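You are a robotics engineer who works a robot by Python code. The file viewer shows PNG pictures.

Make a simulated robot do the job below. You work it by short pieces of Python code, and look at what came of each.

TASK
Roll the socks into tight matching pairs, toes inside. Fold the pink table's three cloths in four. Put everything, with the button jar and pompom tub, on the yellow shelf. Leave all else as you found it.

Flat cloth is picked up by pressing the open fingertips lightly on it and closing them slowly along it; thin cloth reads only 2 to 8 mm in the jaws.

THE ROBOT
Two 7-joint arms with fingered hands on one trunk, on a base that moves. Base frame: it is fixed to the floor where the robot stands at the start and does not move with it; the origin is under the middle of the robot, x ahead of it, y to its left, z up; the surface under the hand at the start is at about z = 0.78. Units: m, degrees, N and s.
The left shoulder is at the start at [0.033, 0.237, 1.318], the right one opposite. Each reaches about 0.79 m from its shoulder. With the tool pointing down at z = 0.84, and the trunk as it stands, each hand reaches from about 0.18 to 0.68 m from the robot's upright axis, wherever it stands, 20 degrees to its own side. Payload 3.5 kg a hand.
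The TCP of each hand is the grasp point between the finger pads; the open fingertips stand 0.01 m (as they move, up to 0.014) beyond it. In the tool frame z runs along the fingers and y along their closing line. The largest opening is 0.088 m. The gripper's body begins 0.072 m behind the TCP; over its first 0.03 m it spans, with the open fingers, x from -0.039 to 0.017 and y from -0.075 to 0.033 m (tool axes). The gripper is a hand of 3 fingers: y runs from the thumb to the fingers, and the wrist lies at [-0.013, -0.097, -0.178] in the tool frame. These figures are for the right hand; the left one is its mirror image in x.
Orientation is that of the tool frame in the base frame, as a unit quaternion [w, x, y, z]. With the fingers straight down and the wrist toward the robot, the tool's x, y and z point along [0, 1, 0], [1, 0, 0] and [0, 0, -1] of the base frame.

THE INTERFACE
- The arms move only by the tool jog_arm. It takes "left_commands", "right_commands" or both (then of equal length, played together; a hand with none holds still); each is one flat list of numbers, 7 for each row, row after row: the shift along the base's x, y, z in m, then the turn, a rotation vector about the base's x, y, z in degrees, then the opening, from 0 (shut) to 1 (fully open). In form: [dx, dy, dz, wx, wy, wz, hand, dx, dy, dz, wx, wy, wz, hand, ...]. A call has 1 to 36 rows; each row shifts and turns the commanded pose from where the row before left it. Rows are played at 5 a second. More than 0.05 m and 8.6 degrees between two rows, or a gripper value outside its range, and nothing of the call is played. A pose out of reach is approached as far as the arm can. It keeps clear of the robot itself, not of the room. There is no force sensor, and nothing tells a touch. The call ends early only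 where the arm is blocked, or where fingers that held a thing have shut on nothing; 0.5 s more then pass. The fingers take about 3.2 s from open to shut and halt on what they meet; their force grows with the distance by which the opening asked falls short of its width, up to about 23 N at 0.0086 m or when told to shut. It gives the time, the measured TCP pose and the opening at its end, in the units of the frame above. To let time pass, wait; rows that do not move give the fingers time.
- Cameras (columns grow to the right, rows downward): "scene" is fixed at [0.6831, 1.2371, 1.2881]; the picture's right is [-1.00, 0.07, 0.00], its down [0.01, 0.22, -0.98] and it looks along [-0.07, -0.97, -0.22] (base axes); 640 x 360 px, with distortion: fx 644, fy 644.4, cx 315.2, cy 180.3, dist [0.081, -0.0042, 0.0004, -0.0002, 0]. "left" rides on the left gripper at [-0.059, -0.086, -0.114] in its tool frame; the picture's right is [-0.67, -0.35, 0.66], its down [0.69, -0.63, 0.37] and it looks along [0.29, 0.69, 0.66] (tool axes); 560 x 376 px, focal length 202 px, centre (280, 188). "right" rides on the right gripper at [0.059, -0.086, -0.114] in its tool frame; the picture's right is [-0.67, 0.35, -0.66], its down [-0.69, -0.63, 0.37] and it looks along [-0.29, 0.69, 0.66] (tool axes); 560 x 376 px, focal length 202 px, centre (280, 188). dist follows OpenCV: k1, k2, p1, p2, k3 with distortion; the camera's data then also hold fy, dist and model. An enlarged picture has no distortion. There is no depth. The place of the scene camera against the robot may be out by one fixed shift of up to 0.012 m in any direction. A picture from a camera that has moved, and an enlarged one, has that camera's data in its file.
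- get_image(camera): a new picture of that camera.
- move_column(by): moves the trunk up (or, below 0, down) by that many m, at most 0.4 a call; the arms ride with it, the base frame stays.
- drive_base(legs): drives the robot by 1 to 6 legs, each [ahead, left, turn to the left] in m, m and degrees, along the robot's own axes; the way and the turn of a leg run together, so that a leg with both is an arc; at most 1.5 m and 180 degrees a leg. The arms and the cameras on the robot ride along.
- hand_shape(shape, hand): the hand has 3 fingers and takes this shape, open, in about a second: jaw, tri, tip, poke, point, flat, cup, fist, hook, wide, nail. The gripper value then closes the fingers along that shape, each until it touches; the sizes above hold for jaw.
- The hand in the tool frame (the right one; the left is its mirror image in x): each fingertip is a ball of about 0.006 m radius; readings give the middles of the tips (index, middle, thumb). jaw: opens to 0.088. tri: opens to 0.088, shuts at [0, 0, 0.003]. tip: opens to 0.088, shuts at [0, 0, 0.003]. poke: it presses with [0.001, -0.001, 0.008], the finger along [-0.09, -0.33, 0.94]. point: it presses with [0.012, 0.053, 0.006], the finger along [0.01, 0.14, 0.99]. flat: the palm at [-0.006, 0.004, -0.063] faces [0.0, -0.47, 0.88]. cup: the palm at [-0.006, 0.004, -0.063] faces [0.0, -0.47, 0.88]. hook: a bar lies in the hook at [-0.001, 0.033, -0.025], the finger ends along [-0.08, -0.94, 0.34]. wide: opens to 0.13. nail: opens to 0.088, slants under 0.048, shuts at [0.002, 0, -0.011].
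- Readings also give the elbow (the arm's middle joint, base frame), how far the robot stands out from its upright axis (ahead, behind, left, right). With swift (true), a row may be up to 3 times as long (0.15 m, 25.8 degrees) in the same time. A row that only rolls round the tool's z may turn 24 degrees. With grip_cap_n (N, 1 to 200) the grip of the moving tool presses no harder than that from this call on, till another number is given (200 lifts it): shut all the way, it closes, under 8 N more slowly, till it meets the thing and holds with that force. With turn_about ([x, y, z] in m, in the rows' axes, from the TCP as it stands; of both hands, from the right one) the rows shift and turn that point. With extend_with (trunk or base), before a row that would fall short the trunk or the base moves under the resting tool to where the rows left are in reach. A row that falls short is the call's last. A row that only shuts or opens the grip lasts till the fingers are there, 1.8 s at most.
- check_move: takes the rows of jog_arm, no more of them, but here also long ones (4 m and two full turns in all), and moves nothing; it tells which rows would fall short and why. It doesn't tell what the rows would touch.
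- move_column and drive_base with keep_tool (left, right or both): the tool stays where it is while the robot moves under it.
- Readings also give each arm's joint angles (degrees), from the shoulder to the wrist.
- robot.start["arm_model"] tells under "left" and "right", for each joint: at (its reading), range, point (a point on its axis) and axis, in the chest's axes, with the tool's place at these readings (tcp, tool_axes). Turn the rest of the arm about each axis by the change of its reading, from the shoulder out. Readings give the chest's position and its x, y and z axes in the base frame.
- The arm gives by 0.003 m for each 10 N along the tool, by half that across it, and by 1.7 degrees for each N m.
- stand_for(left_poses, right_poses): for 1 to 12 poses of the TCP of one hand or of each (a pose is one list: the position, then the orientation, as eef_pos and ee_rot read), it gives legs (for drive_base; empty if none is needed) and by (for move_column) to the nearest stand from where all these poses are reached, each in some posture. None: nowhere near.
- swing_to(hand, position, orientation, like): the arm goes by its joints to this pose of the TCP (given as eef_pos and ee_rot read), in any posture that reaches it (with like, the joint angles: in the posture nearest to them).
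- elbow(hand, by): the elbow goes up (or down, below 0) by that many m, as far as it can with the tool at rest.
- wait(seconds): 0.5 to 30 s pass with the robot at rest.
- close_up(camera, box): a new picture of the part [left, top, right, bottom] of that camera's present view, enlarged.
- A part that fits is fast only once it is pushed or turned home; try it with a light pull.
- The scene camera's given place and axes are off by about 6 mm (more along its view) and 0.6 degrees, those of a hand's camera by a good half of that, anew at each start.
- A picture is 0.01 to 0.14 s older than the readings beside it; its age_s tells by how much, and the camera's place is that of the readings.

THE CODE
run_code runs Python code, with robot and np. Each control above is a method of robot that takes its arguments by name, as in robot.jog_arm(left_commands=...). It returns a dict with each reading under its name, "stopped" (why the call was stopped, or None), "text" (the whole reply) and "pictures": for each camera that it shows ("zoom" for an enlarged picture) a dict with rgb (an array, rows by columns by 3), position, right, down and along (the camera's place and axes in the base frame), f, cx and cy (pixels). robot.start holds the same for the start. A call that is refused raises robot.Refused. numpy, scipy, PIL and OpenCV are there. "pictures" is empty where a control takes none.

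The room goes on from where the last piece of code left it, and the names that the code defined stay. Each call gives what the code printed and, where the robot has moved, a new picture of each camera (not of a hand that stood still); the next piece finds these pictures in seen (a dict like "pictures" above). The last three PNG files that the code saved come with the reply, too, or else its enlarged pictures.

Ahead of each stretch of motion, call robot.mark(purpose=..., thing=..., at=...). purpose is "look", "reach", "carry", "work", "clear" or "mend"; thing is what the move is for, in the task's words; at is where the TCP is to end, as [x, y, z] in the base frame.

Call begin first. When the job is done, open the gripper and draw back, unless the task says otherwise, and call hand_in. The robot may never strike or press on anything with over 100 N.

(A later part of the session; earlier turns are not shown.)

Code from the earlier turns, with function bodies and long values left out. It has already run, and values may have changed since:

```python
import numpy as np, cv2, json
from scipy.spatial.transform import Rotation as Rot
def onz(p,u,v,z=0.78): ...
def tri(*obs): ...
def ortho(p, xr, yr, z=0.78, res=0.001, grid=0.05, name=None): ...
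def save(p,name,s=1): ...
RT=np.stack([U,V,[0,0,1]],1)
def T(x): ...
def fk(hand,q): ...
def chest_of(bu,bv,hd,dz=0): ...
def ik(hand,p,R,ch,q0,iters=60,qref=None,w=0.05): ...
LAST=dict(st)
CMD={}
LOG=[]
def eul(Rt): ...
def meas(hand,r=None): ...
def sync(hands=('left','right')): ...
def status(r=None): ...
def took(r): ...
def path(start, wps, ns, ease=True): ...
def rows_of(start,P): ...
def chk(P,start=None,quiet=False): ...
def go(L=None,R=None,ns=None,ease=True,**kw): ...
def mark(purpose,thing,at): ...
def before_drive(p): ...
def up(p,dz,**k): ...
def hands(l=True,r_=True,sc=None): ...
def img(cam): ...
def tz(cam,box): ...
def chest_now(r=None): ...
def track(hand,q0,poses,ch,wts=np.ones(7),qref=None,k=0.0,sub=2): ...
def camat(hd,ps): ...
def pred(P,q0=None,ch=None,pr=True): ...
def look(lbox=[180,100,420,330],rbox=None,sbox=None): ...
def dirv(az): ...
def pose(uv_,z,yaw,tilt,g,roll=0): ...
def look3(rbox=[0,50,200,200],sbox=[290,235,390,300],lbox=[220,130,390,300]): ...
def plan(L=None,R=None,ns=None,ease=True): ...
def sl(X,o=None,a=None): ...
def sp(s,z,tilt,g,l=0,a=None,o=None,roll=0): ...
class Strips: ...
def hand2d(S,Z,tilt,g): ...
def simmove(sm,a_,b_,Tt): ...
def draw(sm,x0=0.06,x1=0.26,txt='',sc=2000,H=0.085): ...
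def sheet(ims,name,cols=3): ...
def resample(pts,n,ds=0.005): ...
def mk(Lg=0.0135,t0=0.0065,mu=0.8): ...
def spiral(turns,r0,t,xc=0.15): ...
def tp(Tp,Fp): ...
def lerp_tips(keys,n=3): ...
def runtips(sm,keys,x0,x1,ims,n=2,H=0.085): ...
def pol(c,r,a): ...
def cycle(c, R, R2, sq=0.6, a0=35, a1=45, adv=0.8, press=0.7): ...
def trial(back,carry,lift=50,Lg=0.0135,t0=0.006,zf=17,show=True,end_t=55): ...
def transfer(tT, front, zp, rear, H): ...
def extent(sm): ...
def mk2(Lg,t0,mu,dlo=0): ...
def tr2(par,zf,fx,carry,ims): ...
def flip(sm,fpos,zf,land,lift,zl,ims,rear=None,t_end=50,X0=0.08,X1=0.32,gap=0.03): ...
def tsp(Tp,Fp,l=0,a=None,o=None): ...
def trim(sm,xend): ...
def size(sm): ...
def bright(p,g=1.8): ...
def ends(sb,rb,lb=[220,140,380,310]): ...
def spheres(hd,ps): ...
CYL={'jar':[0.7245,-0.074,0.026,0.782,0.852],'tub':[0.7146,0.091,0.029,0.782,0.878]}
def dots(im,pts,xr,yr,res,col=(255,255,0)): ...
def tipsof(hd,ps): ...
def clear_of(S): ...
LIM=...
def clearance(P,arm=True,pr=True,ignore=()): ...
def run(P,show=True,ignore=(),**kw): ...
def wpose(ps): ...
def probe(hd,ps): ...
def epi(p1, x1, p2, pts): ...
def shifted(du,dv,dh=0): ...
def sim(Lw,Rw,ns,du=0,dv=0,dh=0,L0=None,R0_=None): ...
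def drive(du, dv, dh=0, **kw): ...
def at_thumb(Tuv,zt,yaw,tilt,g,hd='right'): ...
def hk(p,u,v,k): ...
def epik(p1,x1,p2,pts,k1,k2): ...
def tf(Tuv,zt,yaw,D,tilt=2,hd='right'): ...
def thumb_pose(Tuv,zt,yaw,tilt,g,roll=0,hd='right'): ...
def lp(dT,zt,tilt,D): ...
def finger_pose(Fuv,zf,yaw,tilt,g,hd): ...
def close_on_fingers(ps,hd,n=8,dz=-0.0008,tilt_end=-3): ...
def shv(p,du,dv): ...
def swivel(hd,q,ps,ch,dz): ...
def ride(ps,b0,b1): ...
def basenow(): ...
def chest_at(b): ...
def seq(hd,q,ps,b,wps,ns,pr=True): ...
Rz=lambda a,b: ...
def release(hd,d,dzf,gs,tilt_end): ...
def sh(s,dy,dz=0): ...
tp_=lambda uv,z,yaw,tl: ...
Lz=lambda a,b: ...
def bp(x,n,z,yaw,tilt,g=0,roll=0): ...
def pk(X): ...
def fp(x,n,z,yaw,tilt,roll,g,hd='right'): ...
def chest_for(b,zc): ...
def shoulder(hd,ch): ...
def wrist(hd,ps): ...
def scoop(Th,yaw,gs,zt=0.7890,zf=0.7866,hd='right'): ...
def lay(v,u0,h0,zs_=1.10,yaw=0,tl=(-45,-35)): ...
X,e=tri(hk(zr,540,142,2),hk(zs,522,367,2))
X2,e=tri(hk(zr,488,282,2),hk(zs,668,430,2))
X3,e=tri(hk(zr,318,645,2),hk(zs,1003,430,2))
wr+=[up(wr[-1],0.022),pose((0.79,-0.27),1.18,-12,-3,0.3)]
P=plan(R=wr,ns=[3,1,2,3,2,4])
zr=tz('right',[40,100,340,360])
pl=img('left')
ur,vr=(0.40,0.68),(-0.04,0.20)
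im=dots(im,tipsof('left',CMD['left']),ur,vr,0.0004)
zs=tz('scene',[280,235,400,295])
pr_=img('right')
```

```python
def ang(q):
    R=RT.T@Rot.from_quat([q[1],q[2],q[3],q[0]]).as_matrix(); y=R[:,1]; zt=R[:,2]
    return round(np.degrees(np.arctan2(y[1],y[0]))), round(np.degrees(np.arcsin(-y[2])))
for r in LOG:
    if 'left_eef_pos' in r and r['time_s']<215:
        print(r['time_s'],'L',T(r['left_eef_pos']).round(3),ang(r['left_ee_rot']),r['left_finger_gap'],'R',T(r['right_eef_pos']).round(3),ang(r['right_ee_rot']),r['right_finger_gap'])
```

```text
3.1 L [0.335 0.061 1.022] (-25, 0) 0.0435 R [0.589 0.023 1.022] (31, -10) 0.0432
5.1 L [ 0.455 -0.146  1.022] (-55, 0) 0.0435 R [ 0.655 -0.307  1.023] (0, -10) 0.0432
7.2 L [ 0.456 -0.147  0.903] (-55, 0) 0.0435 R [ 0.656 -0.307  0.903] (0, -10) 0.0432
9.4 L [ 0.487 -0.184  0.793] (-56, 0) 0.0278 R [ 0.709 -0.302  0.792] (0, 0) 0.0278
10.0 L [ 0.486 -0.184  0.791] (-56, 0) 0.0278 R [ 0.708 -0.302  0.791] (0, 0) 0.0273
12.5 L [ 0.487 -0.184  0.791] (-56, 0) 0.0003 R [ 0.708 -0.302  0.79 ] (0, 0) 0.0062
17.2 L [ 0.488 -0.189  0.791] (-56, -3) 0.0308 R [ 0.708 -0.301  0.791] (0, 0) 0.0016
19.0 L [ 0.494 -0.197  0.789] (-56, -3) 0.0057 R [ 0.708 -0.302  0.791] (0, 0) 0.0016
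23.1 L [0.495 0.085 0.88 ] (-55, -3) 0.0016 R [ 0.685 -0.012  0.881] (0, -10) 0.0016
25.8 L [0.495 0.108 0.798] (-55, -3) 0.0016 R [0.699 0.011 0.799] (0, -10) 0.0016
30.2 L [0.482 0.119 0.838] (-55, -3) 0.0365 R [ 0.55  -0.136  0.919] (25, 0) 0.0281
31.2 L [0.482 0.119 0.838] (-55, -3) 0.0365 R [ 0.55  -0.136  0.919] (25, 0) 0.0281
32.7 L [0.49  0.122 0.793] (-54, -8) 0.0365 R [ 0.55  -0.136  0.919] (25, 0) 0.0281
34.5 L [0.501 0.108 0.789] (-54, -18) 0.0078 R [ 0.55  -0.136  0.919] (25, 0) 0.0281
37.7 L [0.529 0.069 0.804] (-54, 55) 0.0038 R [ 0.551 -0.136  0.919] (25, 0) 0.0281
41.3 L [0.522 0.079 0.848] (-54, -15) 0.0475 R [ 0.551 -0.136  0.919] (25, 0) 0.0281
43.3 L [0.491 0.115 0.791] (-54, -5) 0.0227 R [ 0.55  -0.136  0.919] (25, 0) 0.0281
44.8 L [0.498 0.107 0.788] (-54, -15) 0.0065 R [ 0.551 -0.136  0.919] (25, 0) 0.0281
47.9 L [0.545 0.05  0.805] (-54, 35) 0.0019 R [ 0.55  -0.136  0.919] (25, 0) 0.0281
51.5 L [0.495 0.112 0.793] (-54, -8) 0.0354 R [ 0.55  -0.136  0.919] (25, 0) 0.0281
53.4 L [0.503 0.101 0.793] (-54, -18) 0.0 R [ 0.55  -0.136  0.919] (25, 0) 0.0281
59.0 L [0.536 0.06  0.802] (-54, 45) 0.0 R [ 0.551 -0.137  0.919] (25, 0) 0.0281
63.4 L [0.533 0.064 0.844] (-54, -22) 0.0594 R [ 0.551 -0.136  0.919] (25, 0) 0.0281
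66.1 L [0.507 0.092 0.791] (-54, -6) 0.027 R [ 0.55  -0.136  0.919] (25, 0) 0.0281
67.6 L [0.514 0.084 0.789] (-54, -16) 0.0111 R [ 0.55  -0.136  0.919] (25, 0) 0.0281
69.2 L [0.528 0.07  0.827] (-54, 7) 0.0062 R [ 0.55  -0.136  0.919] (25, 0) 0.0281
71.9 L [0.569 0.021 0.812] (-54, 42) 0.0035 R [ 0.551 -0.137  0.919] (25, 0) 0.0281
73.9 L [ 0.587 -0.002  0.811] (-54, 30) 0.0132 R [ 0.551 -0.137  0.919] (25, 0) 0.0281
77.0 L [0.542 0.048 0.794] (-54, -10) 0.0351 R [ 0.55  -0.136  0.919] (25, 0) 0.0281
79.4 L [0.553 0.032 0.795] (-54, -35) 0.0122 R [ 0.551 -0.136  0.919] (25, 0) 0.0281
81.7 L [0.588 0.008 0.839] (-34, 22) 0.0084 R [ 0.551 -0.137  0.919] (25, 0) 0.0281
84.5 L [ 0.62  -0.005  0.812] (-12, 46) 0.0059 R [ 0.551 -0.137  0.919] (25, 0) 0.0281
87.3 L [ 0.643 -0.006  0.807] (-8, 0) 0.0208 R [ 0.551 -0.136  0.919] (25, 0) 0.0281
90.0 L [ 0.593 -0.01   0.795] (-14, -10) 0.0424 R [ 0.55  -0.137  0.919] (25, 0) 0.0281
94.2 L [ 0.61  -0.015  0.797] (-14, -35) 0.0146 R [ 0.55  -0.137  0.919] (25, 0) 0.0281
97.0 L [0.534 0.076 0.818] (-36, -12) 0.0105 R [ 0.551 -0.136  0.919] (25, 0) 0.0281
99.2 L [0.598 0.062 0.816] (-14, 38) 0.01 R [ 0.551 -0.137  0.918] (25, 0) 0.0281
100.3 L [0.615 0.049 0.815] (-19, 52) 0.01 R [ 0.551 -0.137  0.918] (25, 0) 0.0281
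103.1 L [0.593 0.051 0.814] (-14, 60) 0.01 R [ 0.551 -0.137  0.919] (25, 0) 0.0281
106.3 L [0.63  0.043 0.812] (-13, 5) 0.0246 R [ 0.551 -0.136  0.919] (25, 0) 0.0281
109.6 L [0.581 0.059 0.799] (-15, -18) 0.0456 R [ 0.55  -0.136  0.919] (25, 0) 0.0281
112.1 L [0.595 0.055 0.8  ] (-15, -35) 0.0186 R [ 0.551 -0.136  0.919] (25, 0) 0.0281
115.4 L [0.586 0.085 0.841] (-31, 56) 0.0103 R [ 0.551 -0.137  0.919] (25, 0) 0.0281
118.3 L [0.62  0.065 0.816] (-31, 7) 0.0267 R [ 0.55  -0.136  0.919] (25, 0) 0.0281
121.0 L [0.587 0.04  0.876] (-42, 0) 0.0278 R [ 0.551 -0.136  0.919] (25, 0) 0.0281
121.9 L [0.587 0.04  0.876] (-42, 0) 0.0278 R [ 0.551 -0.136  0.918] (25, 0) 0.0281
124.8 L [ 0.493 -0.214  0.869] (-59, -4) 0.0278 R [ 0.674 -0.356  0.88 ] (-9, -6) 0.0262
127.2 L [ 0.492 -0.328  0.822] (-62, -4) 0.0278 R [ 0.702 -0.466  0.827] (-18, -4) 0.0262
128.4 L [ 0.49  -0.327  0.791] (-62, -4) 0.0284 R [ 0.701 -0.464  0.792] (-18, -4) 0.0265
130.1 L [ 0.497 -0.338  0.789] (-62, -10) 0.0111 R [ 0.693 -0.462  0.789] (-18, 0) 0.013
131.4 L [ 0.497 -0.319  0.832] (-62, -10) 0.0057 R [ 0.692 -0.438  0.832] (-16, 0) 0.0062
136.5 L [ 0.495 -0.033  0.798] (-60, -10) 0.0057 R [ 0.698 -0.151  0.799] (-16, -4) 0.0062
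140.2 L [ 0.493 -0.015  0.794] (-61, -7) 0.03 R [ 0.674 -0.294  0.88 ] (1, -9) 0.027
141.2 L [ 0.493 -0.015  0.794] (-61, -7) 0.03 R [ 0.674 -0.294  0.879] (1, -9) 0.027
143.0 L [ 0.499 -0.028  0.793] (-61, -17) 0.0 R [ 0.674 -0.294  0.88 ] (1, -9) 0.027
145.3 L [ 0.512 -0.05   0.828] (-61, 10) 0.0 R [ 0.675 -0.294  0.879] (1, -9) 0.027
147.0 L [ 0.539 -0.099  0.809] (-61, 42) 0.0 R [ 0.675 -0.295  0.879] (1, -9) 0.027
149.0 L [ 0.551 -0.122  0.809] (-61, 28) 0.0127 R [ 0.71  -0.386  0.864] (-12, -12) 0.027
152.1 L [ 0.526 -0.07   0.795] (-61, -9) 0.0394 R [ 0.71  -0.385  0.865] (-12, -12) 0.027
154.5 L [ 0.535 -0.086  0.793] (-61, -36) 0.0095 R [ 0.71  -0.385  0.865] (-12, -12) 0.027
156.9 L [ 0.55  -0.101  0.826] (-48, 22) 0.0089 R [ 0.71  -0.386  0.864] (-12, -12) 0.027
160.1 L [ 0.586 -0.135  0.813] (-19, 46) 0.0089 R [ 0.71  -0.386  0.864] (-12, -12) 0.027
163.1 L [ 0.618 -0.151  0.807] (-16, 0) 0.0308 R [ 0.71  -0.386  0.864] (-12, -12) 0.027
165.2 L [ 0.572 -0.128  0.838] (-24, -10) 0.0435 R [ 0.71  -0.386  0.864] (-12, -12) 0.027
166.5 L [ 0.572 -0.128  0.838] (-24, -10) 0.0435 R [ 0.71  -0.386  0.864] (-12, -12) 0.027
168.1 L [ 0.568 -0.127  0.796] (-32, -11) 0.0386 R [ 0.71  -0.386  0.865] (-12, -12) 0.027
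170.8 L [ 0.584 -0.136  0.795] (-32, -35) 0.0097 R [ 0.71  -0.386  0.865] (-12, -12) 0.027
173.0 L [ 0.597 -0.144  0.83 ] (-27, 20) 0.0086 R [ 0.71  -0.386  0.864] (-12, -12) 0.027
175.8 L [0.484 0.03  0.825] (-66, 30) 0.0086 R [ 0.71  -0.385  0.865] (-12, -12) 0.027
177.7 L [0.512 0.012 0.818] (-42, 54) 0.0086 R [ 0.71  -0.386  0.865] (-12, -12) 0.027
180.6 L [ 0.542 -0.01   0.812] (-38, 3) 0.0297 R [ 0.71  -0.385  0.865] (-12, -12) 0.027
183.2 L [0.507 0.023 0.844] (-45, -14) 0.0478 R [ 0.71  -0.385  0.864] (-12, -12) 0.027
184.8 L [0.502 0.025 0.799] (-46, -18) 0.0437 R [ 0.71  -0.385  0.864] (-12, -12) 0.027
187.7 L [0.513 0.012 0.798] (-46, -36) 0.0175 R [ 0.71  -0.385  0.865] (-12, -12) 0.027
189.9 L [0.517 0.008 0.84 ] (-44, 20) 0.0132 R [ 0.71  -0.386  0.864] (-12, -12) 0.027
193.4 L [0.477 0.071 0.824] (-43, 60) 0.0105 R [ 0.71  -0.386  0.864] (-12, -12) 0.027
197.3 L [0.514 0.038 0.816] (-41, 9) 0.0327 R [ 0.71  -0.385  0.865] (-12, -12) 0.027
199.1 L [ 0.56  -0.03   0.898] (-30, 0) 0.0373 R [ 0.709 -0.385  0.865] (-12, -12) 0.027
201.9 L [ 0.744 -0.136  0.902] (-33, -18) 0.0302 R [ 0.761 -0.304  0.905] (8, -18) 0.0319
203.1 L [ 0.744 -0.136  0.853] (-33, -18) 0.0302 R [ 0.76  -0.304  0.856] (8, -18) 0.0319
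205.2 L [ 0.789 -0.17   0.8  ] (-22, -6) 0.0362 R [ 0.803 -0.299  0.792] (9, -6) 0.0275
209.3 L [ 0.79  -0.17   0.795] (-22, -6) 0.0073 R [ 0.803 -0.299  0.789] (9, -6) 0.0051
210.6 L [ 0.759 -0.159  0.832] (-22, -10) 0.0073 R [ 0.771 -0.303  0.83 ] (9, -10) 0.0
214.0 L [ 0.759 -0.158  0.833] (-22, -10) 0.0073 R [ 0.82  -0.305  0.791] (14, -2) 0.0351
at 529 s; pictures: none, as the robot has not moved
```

```python
def rollgrip(C,yaw,gs,zt=0.790,zf=0.800,hd='left'):
    out=[]
    for g in gs:
        D=0.088*g+0.012; tl=np.degrees(np.arcsin((zt-zf-0.001)/D)); ps=np.array(pose(C,0,yaw,tl,g),float); ps[2]+=zt-tipsof(hd,ps)[2][2]; out.append(ps)
    return out
Cp=np.array([0.4835,0.071])
G=rollgrip(Cp,-43,np.linspace(1.0,0.32,11))
down=path(CMD['left'],[up(G[0],0.052,g=0.97),G[0]],[4,5])
Lp=np.vstack([down,G[1:],G[-1]])
wr=[pose((0.68,-0.265),1.165,-25,-3,0.4),pose((0.58,-0.25),1.04,-55,0,0.5),pose((0.495,-0.21),0.90,-88,2,0.52)]
R=path(CMD['right'],wr,[6,6,8])
P={'left':Lp,'right':R}; print(len(Lp),len(R)); clearance(P); chk(P)
o=pred(P,pr=False); print([x[2][3].round(3) for x in o['right'][::3]]); print([x[0].round() for x in o['right'][::3]])
o2=track('right',o['right'][-1][0],path(R[-1],[pose((0.48,-0.125),0.79,-90,3,0.5),pose((0.50,-0.17),0.93,-80,0,0),pose((0.64,-0.30),1.05,-30,-20,0),pose((0.68,-0.37),1.2,0,-34,0),pose((0.905,-0.395),1.21,0,-45,0),pose((0.794,-0.395),1.118,0,-42,0),pose((0.76,-0.395),1.126,0,-3,0)],[5,5,5,5,5,5,5]),chest_now())
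for x in o2[4::5]: print(x[0].round(),round(x[1],4),x[2][3].round(3))
```

```text
20 20
left clear {'green': (0.026, 8), 'purple': (-0.028, 19), 'black': (0.032, 8), 'red': (0.025, 8), 'table(body)': (0.037, 18)} elbow end [0.33 0.44 1.04] q [ 32.  56. -79. 126.  -1. -47.  80.] ikerr 0.0
right clear {'blue': (0.043, 3), 'wallR': (0.001, 9)} elbow end [ 0.42 -0.07  1.37] q [ 141.   -5. -146.  125.  140.  -26.  171.] ikerr 0.102
left 20 rows, max step 0.0128 2.1
right 20 rows, max step 0.0312 5.7
right hand would fall short: row 14, 15, 16, 17, 18, 19, 20 (row 14: joint 3, 7 at its end (1 is at the shoulder); short by 0.016 m and 3.0 degrees; another posture of the arm reaches the last pose; with extend_with the robot looks for a place from which the rows are in reach)
[array([ 0.5  , -0.343,  1.139]), array([ 0.483, -0.383,  1.132]), array([ 0.452, -0.451,  1.192]), array([ 0.438, -0.466,  1.235]), array([ 0.451, -0.424,  1.322]), array([ 0.46 , -0.233,  1.41 ]), array([ 0.417, -0.076,  1.375])]
[array([  70.,   31.,   -6.,   84.,   74., -140.,   82.]), array([  66.,   39.,  -13.,  100.,  102., -163.,  118.]), array([  70.,   58.,  -33.,  115.,  120., -158.,  147.]), array([  80.,   67.,  -59.,  126.,  123., -148.,  171.]), array([ 109.,   63., -105.,  130.,  113., -114.,  171.]), array([ 137.,   26., -146.,  128.,  112.,  -57.,  171.]), array([ 142.,   -3., -146.,  126.,  137.,  -27.,  171.])]
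[ 128.  -22. -146.  103.  159.  -32.  171.] 0.0889 [ 0.412 -0.023  1.265]
[ 147.   -5. -146.  122.  143.  -35.  171.] 0.0384 [ 0.394 -0.062  1.386]
[ 136.   58. -146.  132.   65.  -81.  166.] 0.0148 [ 0.418 -0.379  1.418]
[ 152.  104. -146.  125.   46.  -43.   93.] 0.0 [ 0.258 -0.531  1.338]
[ 111.   68. -120.   69.    4.  -16.  130.] 0.0 [ 0.433 -0.441  1.331]
[ 105.   86. -117.  102.   -1.  -37.  135.] 0.0 [ 0.364 -0.506  1.311]
[ 131.   74. -141.   86.  120.  -35.   35.] 0.0 [ 0.384 -0.451  1.386]
at 529 s; pictures: scene
```

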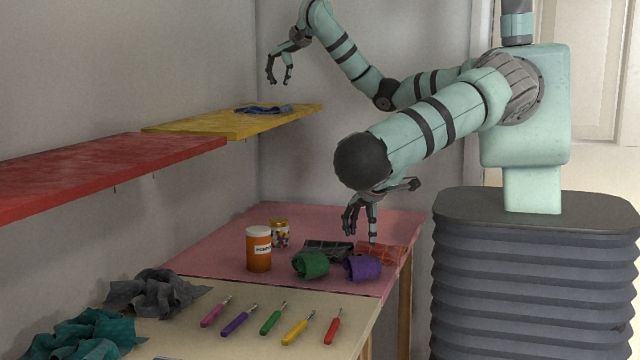

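```python
def trial(hd,wps,ns,q0=None,ps0=None):
    Pp=path(CMD[hd] if ps0 is None else ps0,wps,ns); o=track(hd,LAST[hd+'_joint angles'] if q0 is None else q0,Pp,chest_now())
    E=np.array([x[2][3] for x in o]); Q=np.array([x[0] for x in o])
    for i in np.cumsum(ns)-1: print('  ',np.round(Pp[i][:6],3),'q',o[i][0].round(),'err',round(o[i][1],3),'elbow',o[i][2][3].round(3))
    print('  elbow v',E[:,1].min().round(3),E[:,1].max().round(3),'q min',Q.min(0).round(),'max',Q.max(0).round())
    return o[-1][0],Pp[-1]
shelfR=lambda v:[pose((0.68,v+0.03),1.2,0,-34,0),pose((0.905,v),1.21,0,-45,0),pose((0.81,v),1.118,0,-42,0),pose((0.78,v),1.126,0,-3,0)]
print('yaw -90'); trial('right',[pose((0.69,-0.26),1.16,-8,-20,0.4),pose((0.63,-0.22),0.95,-20,-10,0.5),pose((0.55,-0.16),0.86,-55,0,0.5),pose((0.48,-0.125),0.79,-90,3,0.5),pose((0.56,-0.17),0.92,-50,0,0),pose((0.65,-0.28),1.04,-10,-20,0)]+shelfR(-0.395),[5]*10)
print('yaw +90'); trial('right',[pose((0.68,-0.26),1.16,10,-10,0.4),pose((0.60,-0.20),0.99,45,-5,0.5),pose((0.50,-0.14),0.86,82,0,0.5),pose((0.48,-0.125),0.79,90,0,0.5),pose((0.53,-0.16),0.92,65,-3,0),pose((0.64,-0.27),1.04,20,-20,0)]+shelfR(-0.395),[5]*10)
```

```text
yaw -90
   [  0.69  -0.26   1.16  -8.   -20.     0.  ] q [  51.   33.   -4.  122.   72. -142.   88.] err 0.0 elbow [ 0.447 -0.383  1.055]
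   [  0.63  -0.22   0.95 -20.   -10.     0.  ] q [  27.   27.  -25.  125.   44. -130.  100.] err 0.0 elbow [ 0.347 -0.372  0.956]
   [  0.55  -0.16   0.86 -55.     0.     0.  ] q [  13.   -4.  -28.  114.   23. -152.  131.] err 0.0 elbow [ 0.268 -0.225  0.907]
   [  0.48   -0.125   0.79  -90.      3.      0.   ] q [   1.  -21.  -25.  101.    6. -151.  160.] err 0.0 elbow [ 0.205 -0.143  0.922]
   [  0.56  -0.17   0.92 -50.     0.     0.  ] q [  18.   -8.  -22.  121.   27. -161.  122.] err 0.0 elbow [ 0.288 -0.201  0.916]
   [  0.65  -0.28   1.04 -10.   -20.     0.  ] q [  28.   41.  -11.  132.   52. -116.   84.] err 0.0 elbow [ 0.348 -0.44   1.001]
   [  0.68   -0.365   1.2     0.    -34.      0.   ] q [ 34.  55.  12. 124.  70. -97.  58.] err 0.0 elbow [ 0.355 -0.494  1.074]
   [  0.905  -0.395   1.21    0.    -45.      0.   ] q [ 61.  41.  -1.  68.  46. -51.  19.] err 0.0 elbow [ 0.465 -0.408  1.118]
   [  0.81   -0.395   1.118   0.    -42.      0.   ] q [ 36.  42.   5.  97.  44. -58.  29.] err 0.0 elbow [ 0.38  -0.442  1.029]
   [ 0.78  -0.395  1.126  0.    -3.     0.   ] q [  58.   50.   -5.   79.   80. -110.   47.] err 0.0 elbow [ 0.444 -0.444  1.13 ]
  elbow v -0.495 -0.143 q min [   1.  -21.  -28.   68.    6. -161.   19.] max [ 68.  55.  12. 132.  80. -51. 160.]
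yaw +90
   [  0.68  -0.26   1.16  10.   -10.     0.  ] q [  53.   35.    3.  116.   95. -144.   77.] err 0.0 elbow [ 0.452 -0.39   1.069]
   [ 0.6  -0.2   0.99 45.   -5.    0.  ] q [  27.   13.    7.  124.   92. -136.   33.] err 0.0 elbow [ 0.347 -0.319  0.939]
   [ 0.5  -0.14  0.86 82.    0.    0.  ] q [   8.    3.   -4.  121.   94. -138.   -4.] err 0.0 elbow [ 0.249 -0.274  0.901]
   [ 0.48  -0.125  0.79  90.     0.     0.   ] q [   2.   -4.   -4.  112.   81. -131.  -28.] err 0.0 elbow [ 0.214 -0.239  0.899]
   [ 0.53 -0.16  0.92 65.   -3.    0.  ] q [  14.    5.    2.  128.   95. -139.   14.] err 0.0 elbow [ 0.278 -0.283  0.908]
   [  0.64  -0.27   1.04  20.   -20.     0.  ] q [  29.    4.   23.  130.   70. -126.   25.] err 0.0 elbow [ 0.352 -0.278  0.935]
   [  0.68   -0.365   1.2     0.    -34.      0.   ] q [  48.   17.   32.  125.   64. -128.   38.] err 0.0 elbow [ 0.442 -0.327  1.017]
   [  0.905  -0.395   1.21    0.    -45.      0.   ] q [ 64.  25.  25.  69.  37. -61.  -0.] err 0.0 elbow [ 0.489 -0.338  1.099]
   [  0.81   -0.395   1.118   0.    -42.      0.   ] q [ 42.  18.  27.  97.  42. -72.   5.] err 0.0 elbow [ 0.418 -0.335  0.994]
   [ 0.78  -0.395  1.126  0.    -3.     0.   ] q [  63.   23.   28.   80.   54. -130.   32.] err 0.0 elbow [ 0.488 -0.332  1.093]
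  elbow v -0.391 -0.239 q min [   2.   -4.   -5.   69.   37. -145.  -28.] max [ 69.  35.  32. 130.  98. -61.  80.]
at 529 s; pictures: none, as the robot has not moved
```

```python
Fr=np.array([0.481,-0.097])
preR=finger_pose(Fr,0.822,88,0,0.52,'right')
wr=[pose((0.68,-0.26),1.16,8,-10,0.4),pose((0.595,-0.20),0.99,45,-5,0.5),up(preR,0.045,yaw=80,u=0.495,v=-0.135),preR]
R=path(CMD['right'],wr,[5,6,6,3])
P={'left':Lp,'right':R}; clearance(P); chk(P)
mark('reach','purple sock roll',G[-1])
run(P,ignore=('purple',),grip_cap_n=8)
print(LAST['left_fingertips'])
zs=tz('scene',[310,220,420,295]); save(bright(zs,1.4),'a.png',2)
pl=img('left'); save(bright(pl,1.4),'b.png',2)
pr_=img('right'); ur,vr=(0.38,0.70),(-0.20,0.06)
im=ortho(pr_,ur,vr,z=0.792,res=0.0004,grid=0.02); im=dots(im,tipsof('right',CMD['right']),ur,vr,0.0004); save(bright(im,1.3),'c.png')
```

```text
left clear {'green': (0.026, 8), 'purple': (-0.028, 19), 'black': (0.032, 8), 'red': (0.025, 8), 'table(body)': (0.037, 18)} elbow end [0.33 0.44 1.04] q [ 32.  56. -79. 126.  -1. -47.  80.] ikerr 0.0
right clear {'red': (0.014, 19), 'blue': (0.043, 2)} elbow end [ 0.22 -0.25  0.9 ] q [   3.   -2.   -5.  119.   88. -137.  -16.] ikerr 0.0
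left 20 rows, max step 0.0128 2.1
right 20 rows, max step 0.0397 6.7
every row is in reach
t 533.2 base [ 0.1635 -0.0238] 0.1 chest [ 0.1596 -0.0232  1.2017] trunk [-0.277, 0.177]
  left [0.4827 0.0715 0.7971] [-42.9 -15.8  -0.2] err mm [-0.8  0.5 -0.3] gap 0.0451 elbow [0.327 0.442 1.039] q [31.1, 56.8, -77.8, 126.3, -0.7, -46.7, 79.1]
  right [ 0.4773 -0.1253  0.8252] [88.   0.1  0.1] err mm [-0.7  0.5  0.2] gap 0.0448 elbow [ 0.235 -0.322  0.905] q [6.1, 12.8, -14.8, 119.1, 88.1, -119.9, -14.3]
[[-0.0044, 0.0488, 0.0024], [0.009, 0.0196, 0.0029], [0.0003, -0.0225, 0.004]]
at 534 s; pictures: scene, right, left, a.png, b.png, c.png
```

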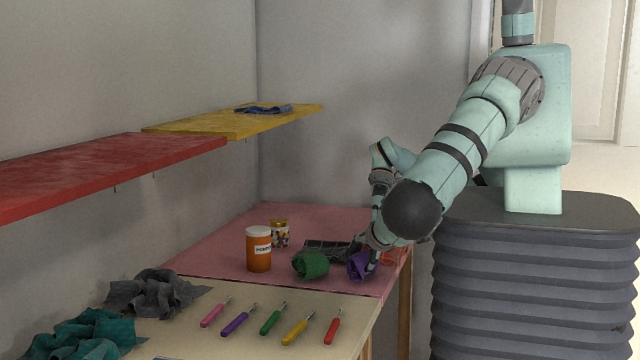

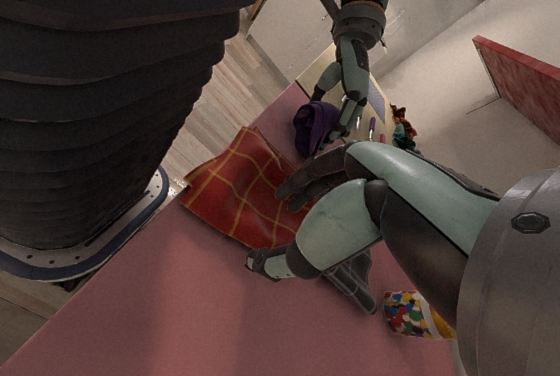

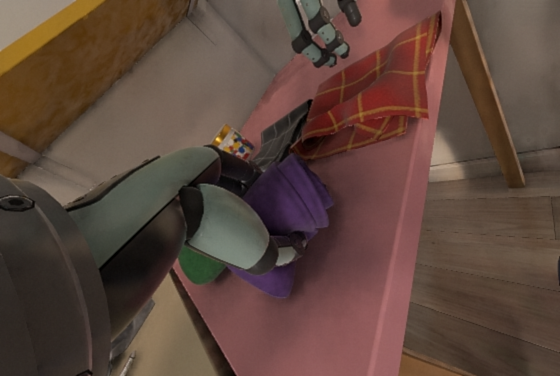

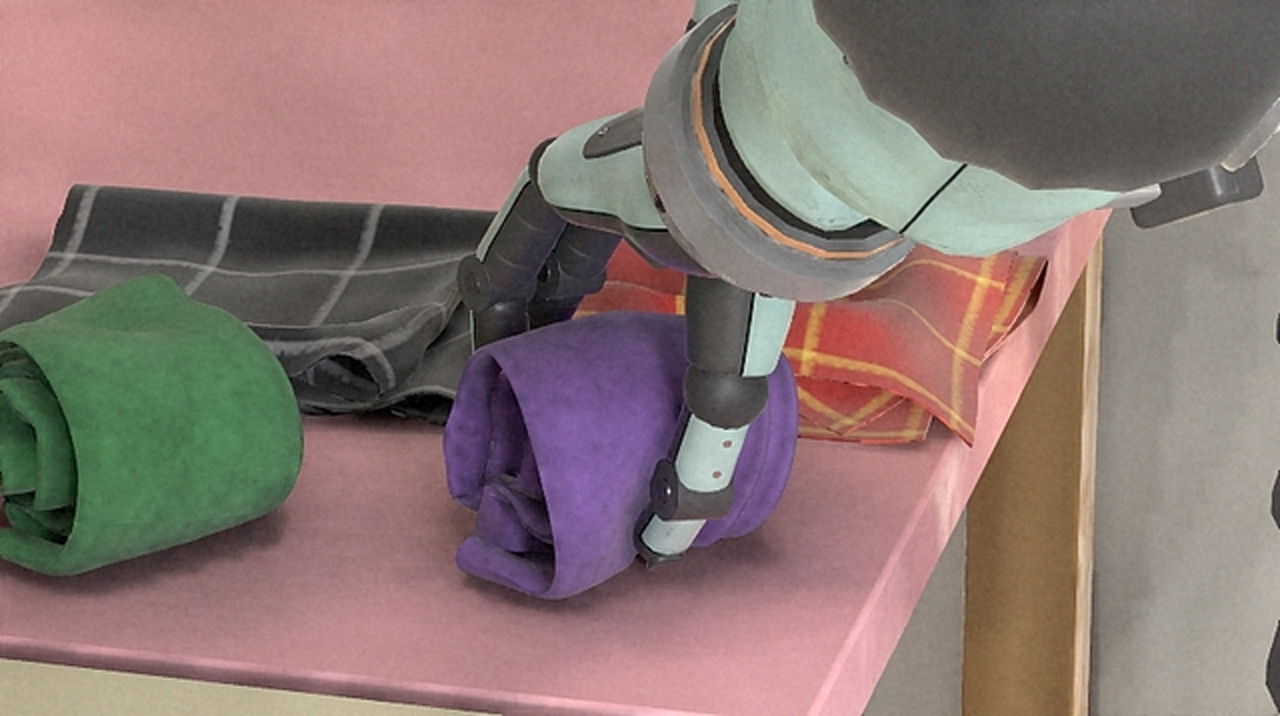

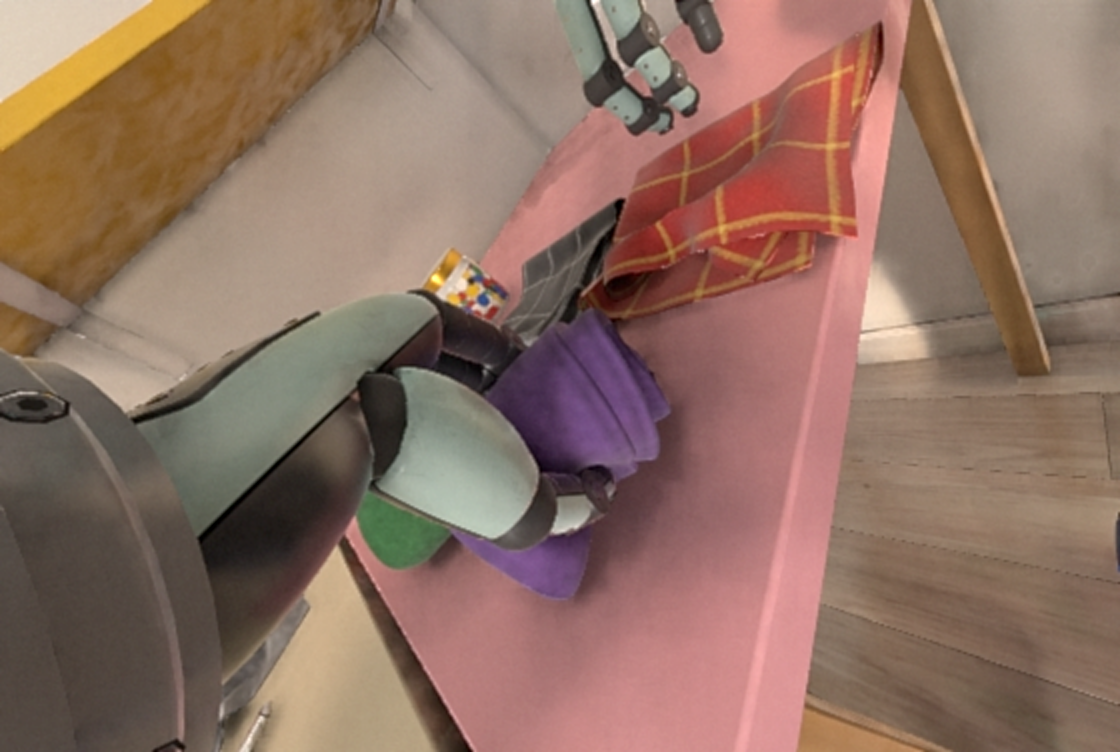

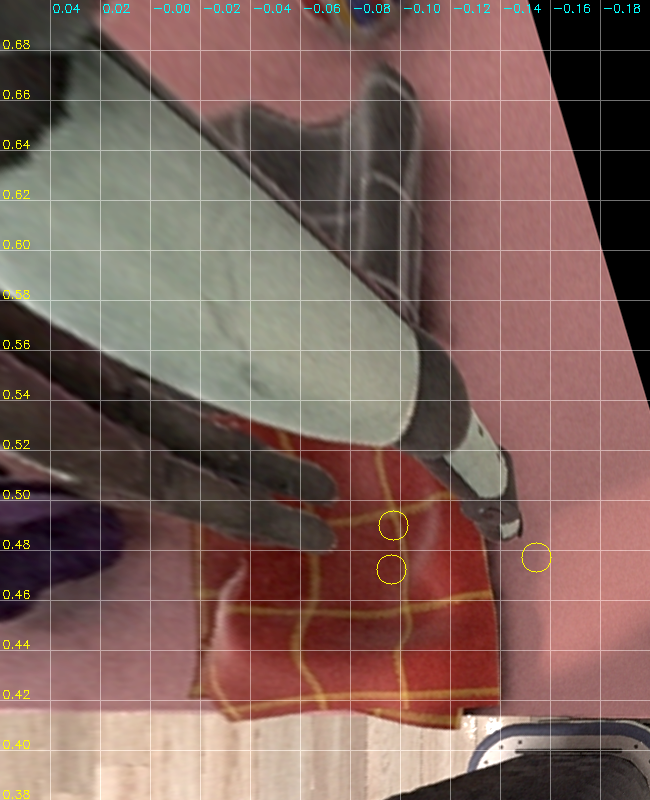

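```python
zr=tz('right',[280,70,390,170]); save(bright(zr,2.0),'a.png',2)
zl=tz('left',[200,130,350,310]); save(bright(zl,1.8),'b.png',2)
print(LAST['text'][:700])
```

```text
time_s: 533.2
left_eef_pos: [0.4775, -0.1004, 0.7971]
left_ee_rot: [0.134, 0.964, 0.229, 0.03]
left_finger_gap: 0.0451
left_shape: jaw
left_fingertips: [[-0.0044, 0.0488, 0.0024], [0.009, 0.0196, 0.0029], [0.0003, -0.0225, 0.004]]
left_joint angles: [31.1, 56.8, -77.8, 126.3, -0.7, -46.7, 79.1]
left_elbow: [0.46, 0.301, 1.039]
right_eef_pos: [0.4042, -0.2831, 0.8252]
right_ee_rot: [-0.001, 0.193, 0.981, -0.001]
right_finger_gap: 0.0448
right_shape: jaw
right_fingertips: [[0.0042, 0.0286, 0.003], [-0.0102, 0.029, 0.0035], [0.0, -0.0301, 0.0023]]
right_joint angles: [6.1, 12.8, -14.8, 119.1, 88.1, -119.9, -14.3]
right_elbow: [0.109, -0.384, 0.905]
left joints allow a turn about the tool's z of
at 534 s; pictures: a.png, b.png
```

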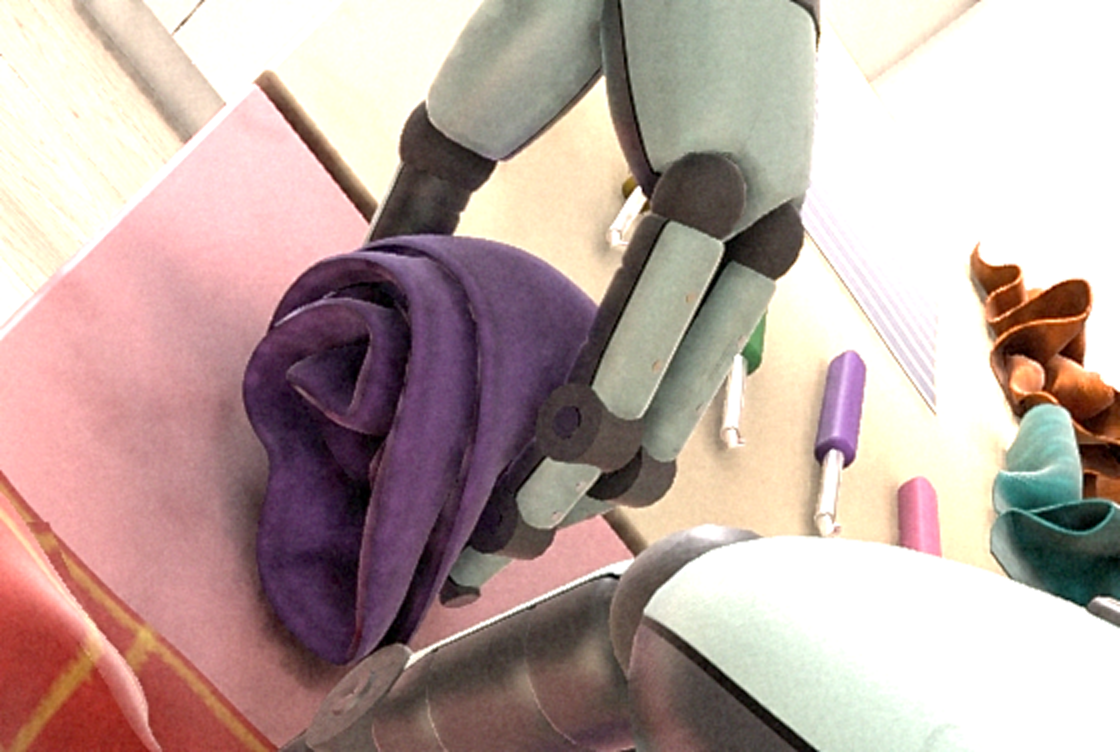

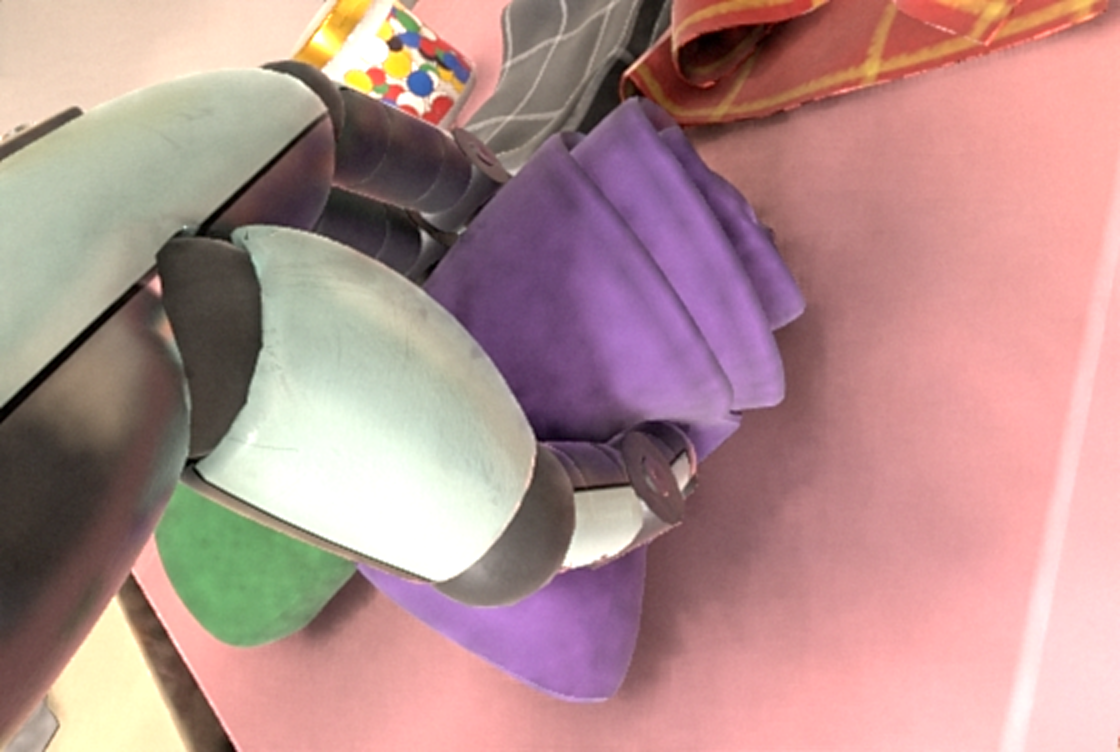

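```python
def scoop2(Fp,yaw,gs,zf=0.7872,zt=0.7883,hd='right'):
    out=[]
    for g in gs:
        D=0.088*g+0.012; tl=np.degrees(np.arcsin((zt-zf-0.001)/D)); out.append(finger_pose(Fp,zf,yaw,tl,g,hd))
    return out
Fr=np.array([0.480,-0.096])
S_=scoop2(Fr,88,[0.52,0.46,0.40,0.34,0.28,0.22])
R=np.array([up(S_[0],0.026),up(S_[0],0.014),up(S_[0],0.004)]+S_)
c=CMD['left'].copy()
Lp=path(c,[up(c,0.0,g=0.24),up(c,0.02,g=0.22),up(c,0.07,g=0.22,u=0.495,yaw=-38,tilt=-19)],[2,3,4])
P={'left':Lp,'right':R}; print(len(Lp),len(R)); clearance(P)
mark('reach','red cloth',R[-1])
run(P,ignore=('purple','red'),grip_cap_n=8)
print(LAST['left_fingertips'],LAST['right_fingertips'])
zs=tz('scene',[310,200,420,290]); save(bright(zs,1.4),'a.png',2)
pl=img('left'); save(bright(pl,1.4),'b.png',2)
pr_=img('right'); zr=tz('right',[150,20,400,310]); save(bright(zr,1.5),'c.png',2)
```

```text
9 9
left clear {'green': (0.041, 0), 'purple': (-0.03, 1), 'red': (0.04, 0), 'table(body)': (0.037, 0)} elbow end [0.34 0.45 1.06] q [ 34.  60. -73. 137.   8. -59.  83.] ikerr 0.0
right clear {'black': (0.038, 2), 'red': (-0.015, 2), 'table(body)': (0.039, 3)} elbow end [ 0.22 -0.3   0.9 ] q [   4.    8.  -15.  113.   80. -114.  -24.] ikerr 0.0
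t 536.5 base [ 0.1635 -0.0238] 0.1 chest [ 0.1596 -0.023   1.2013] trunk [-0.277, 0.177]
  left [0.4946 0.0715 0.8675] [-38.1 -19.1   0.1] err mm [-0.4  0.5  0.1] gap 0.0194 elbow [0.335 0.451 1.06 ] q [33.9, 60.3, -73.4, 137.7, 7.0, -59.2, 84.0]
  right [ 0.4767 -0.1112  0.7916] [88.   0.1  0.1] err mm [-0.8  0.4  1.4] gap 0.024 elbow [ 0.23  -0.323  0.904] q [5.2, 13.3, -18.8, 113.9, 81.0, -109.7, -21.6]
[[-0.0037, 0.0277, 0.0038], [0.0092, 0.012, 0.0049], [-0.0006, -0.0089, 0.0019]] [[0.0047, 0.0162, 0.0029], [-0.0089, 0.0173, 0.0032], [0.0, -0.0186, 0.0024]]
at 538 s; pictures: scene, right, left, a.png, b.png, c.png
```

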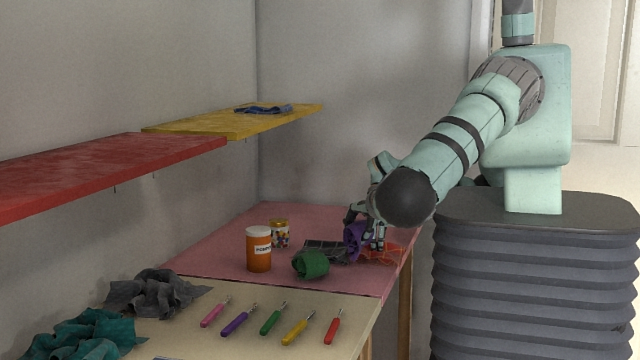

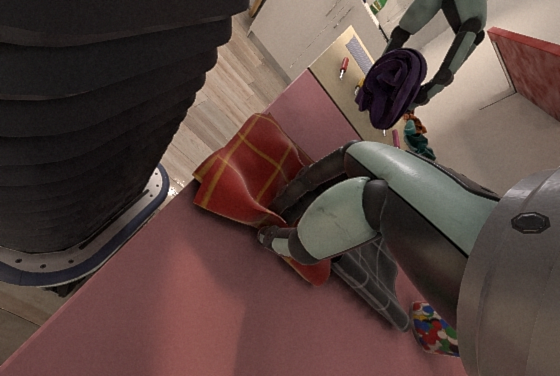

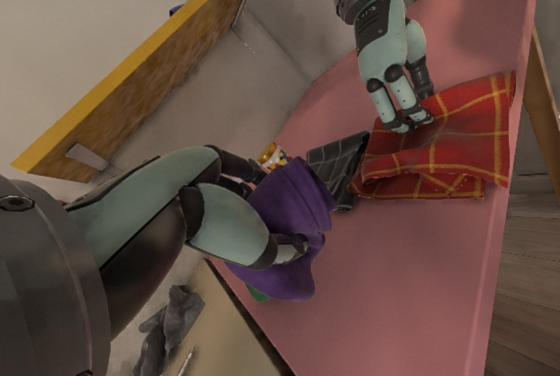

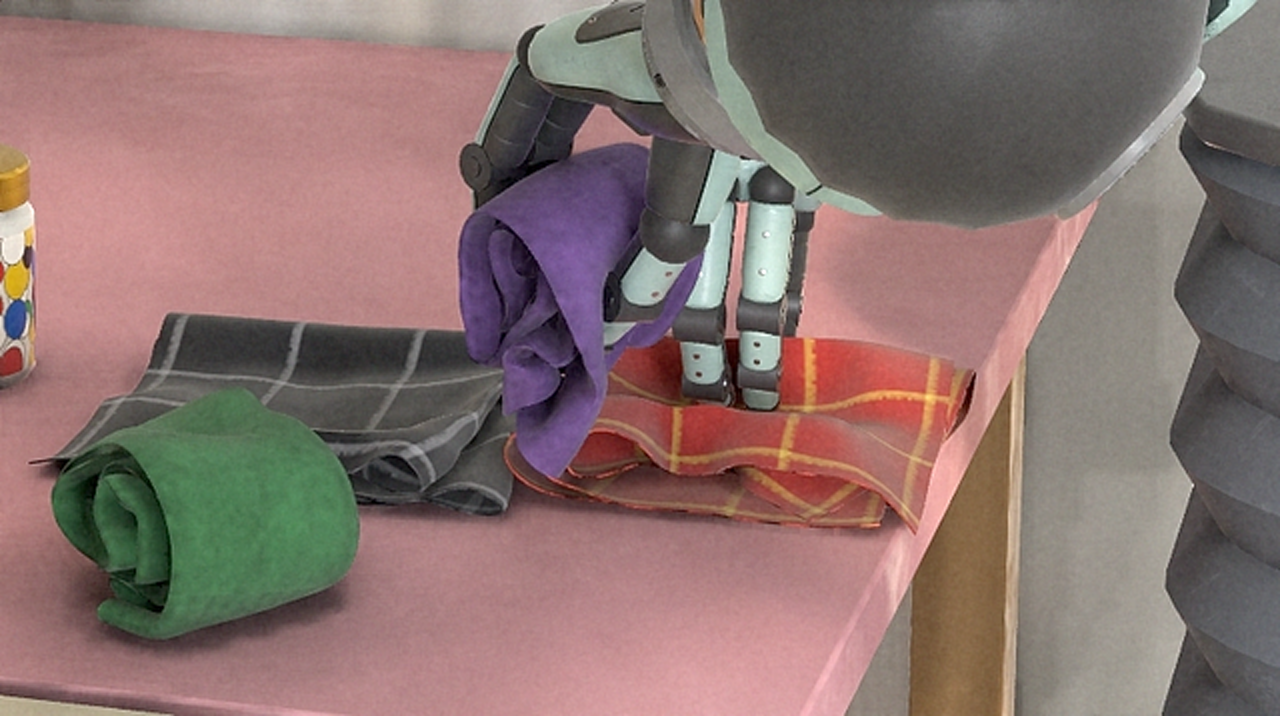

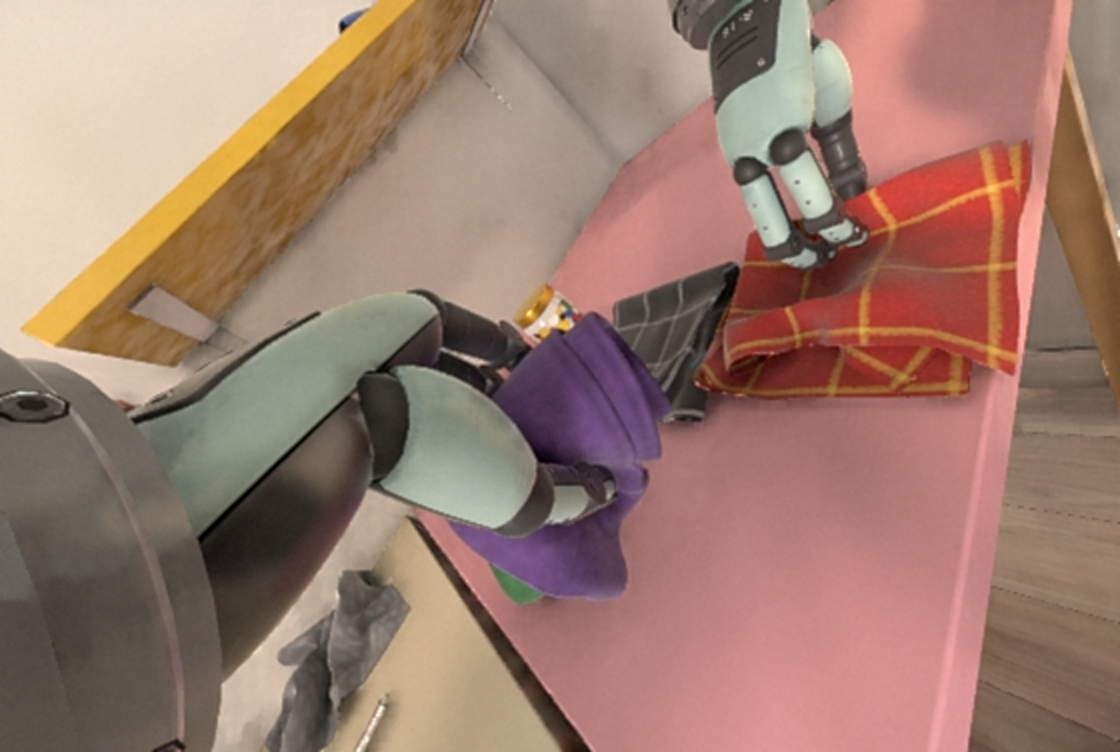

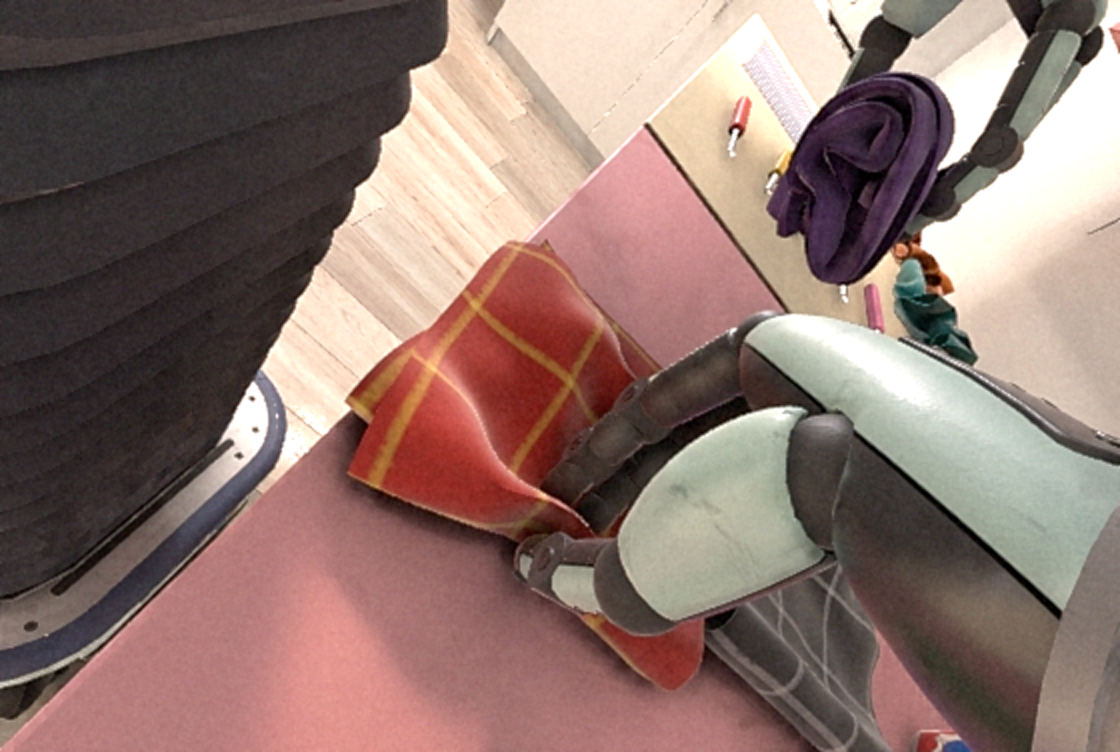

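```python
zr=tz('right',[225,185,325,275]); save(bright(zr,1.7),'a.png',2)
zl=tz('left',[370,55,520,160]); save(bright(zl,1.4),'b.png',2)
zr2=tz('right',[335,30,455,140]); save(bright(zr2,2.2),'c.png',2)
```

```text
at 538 s; pictures: a.png, b.png, c.png
```

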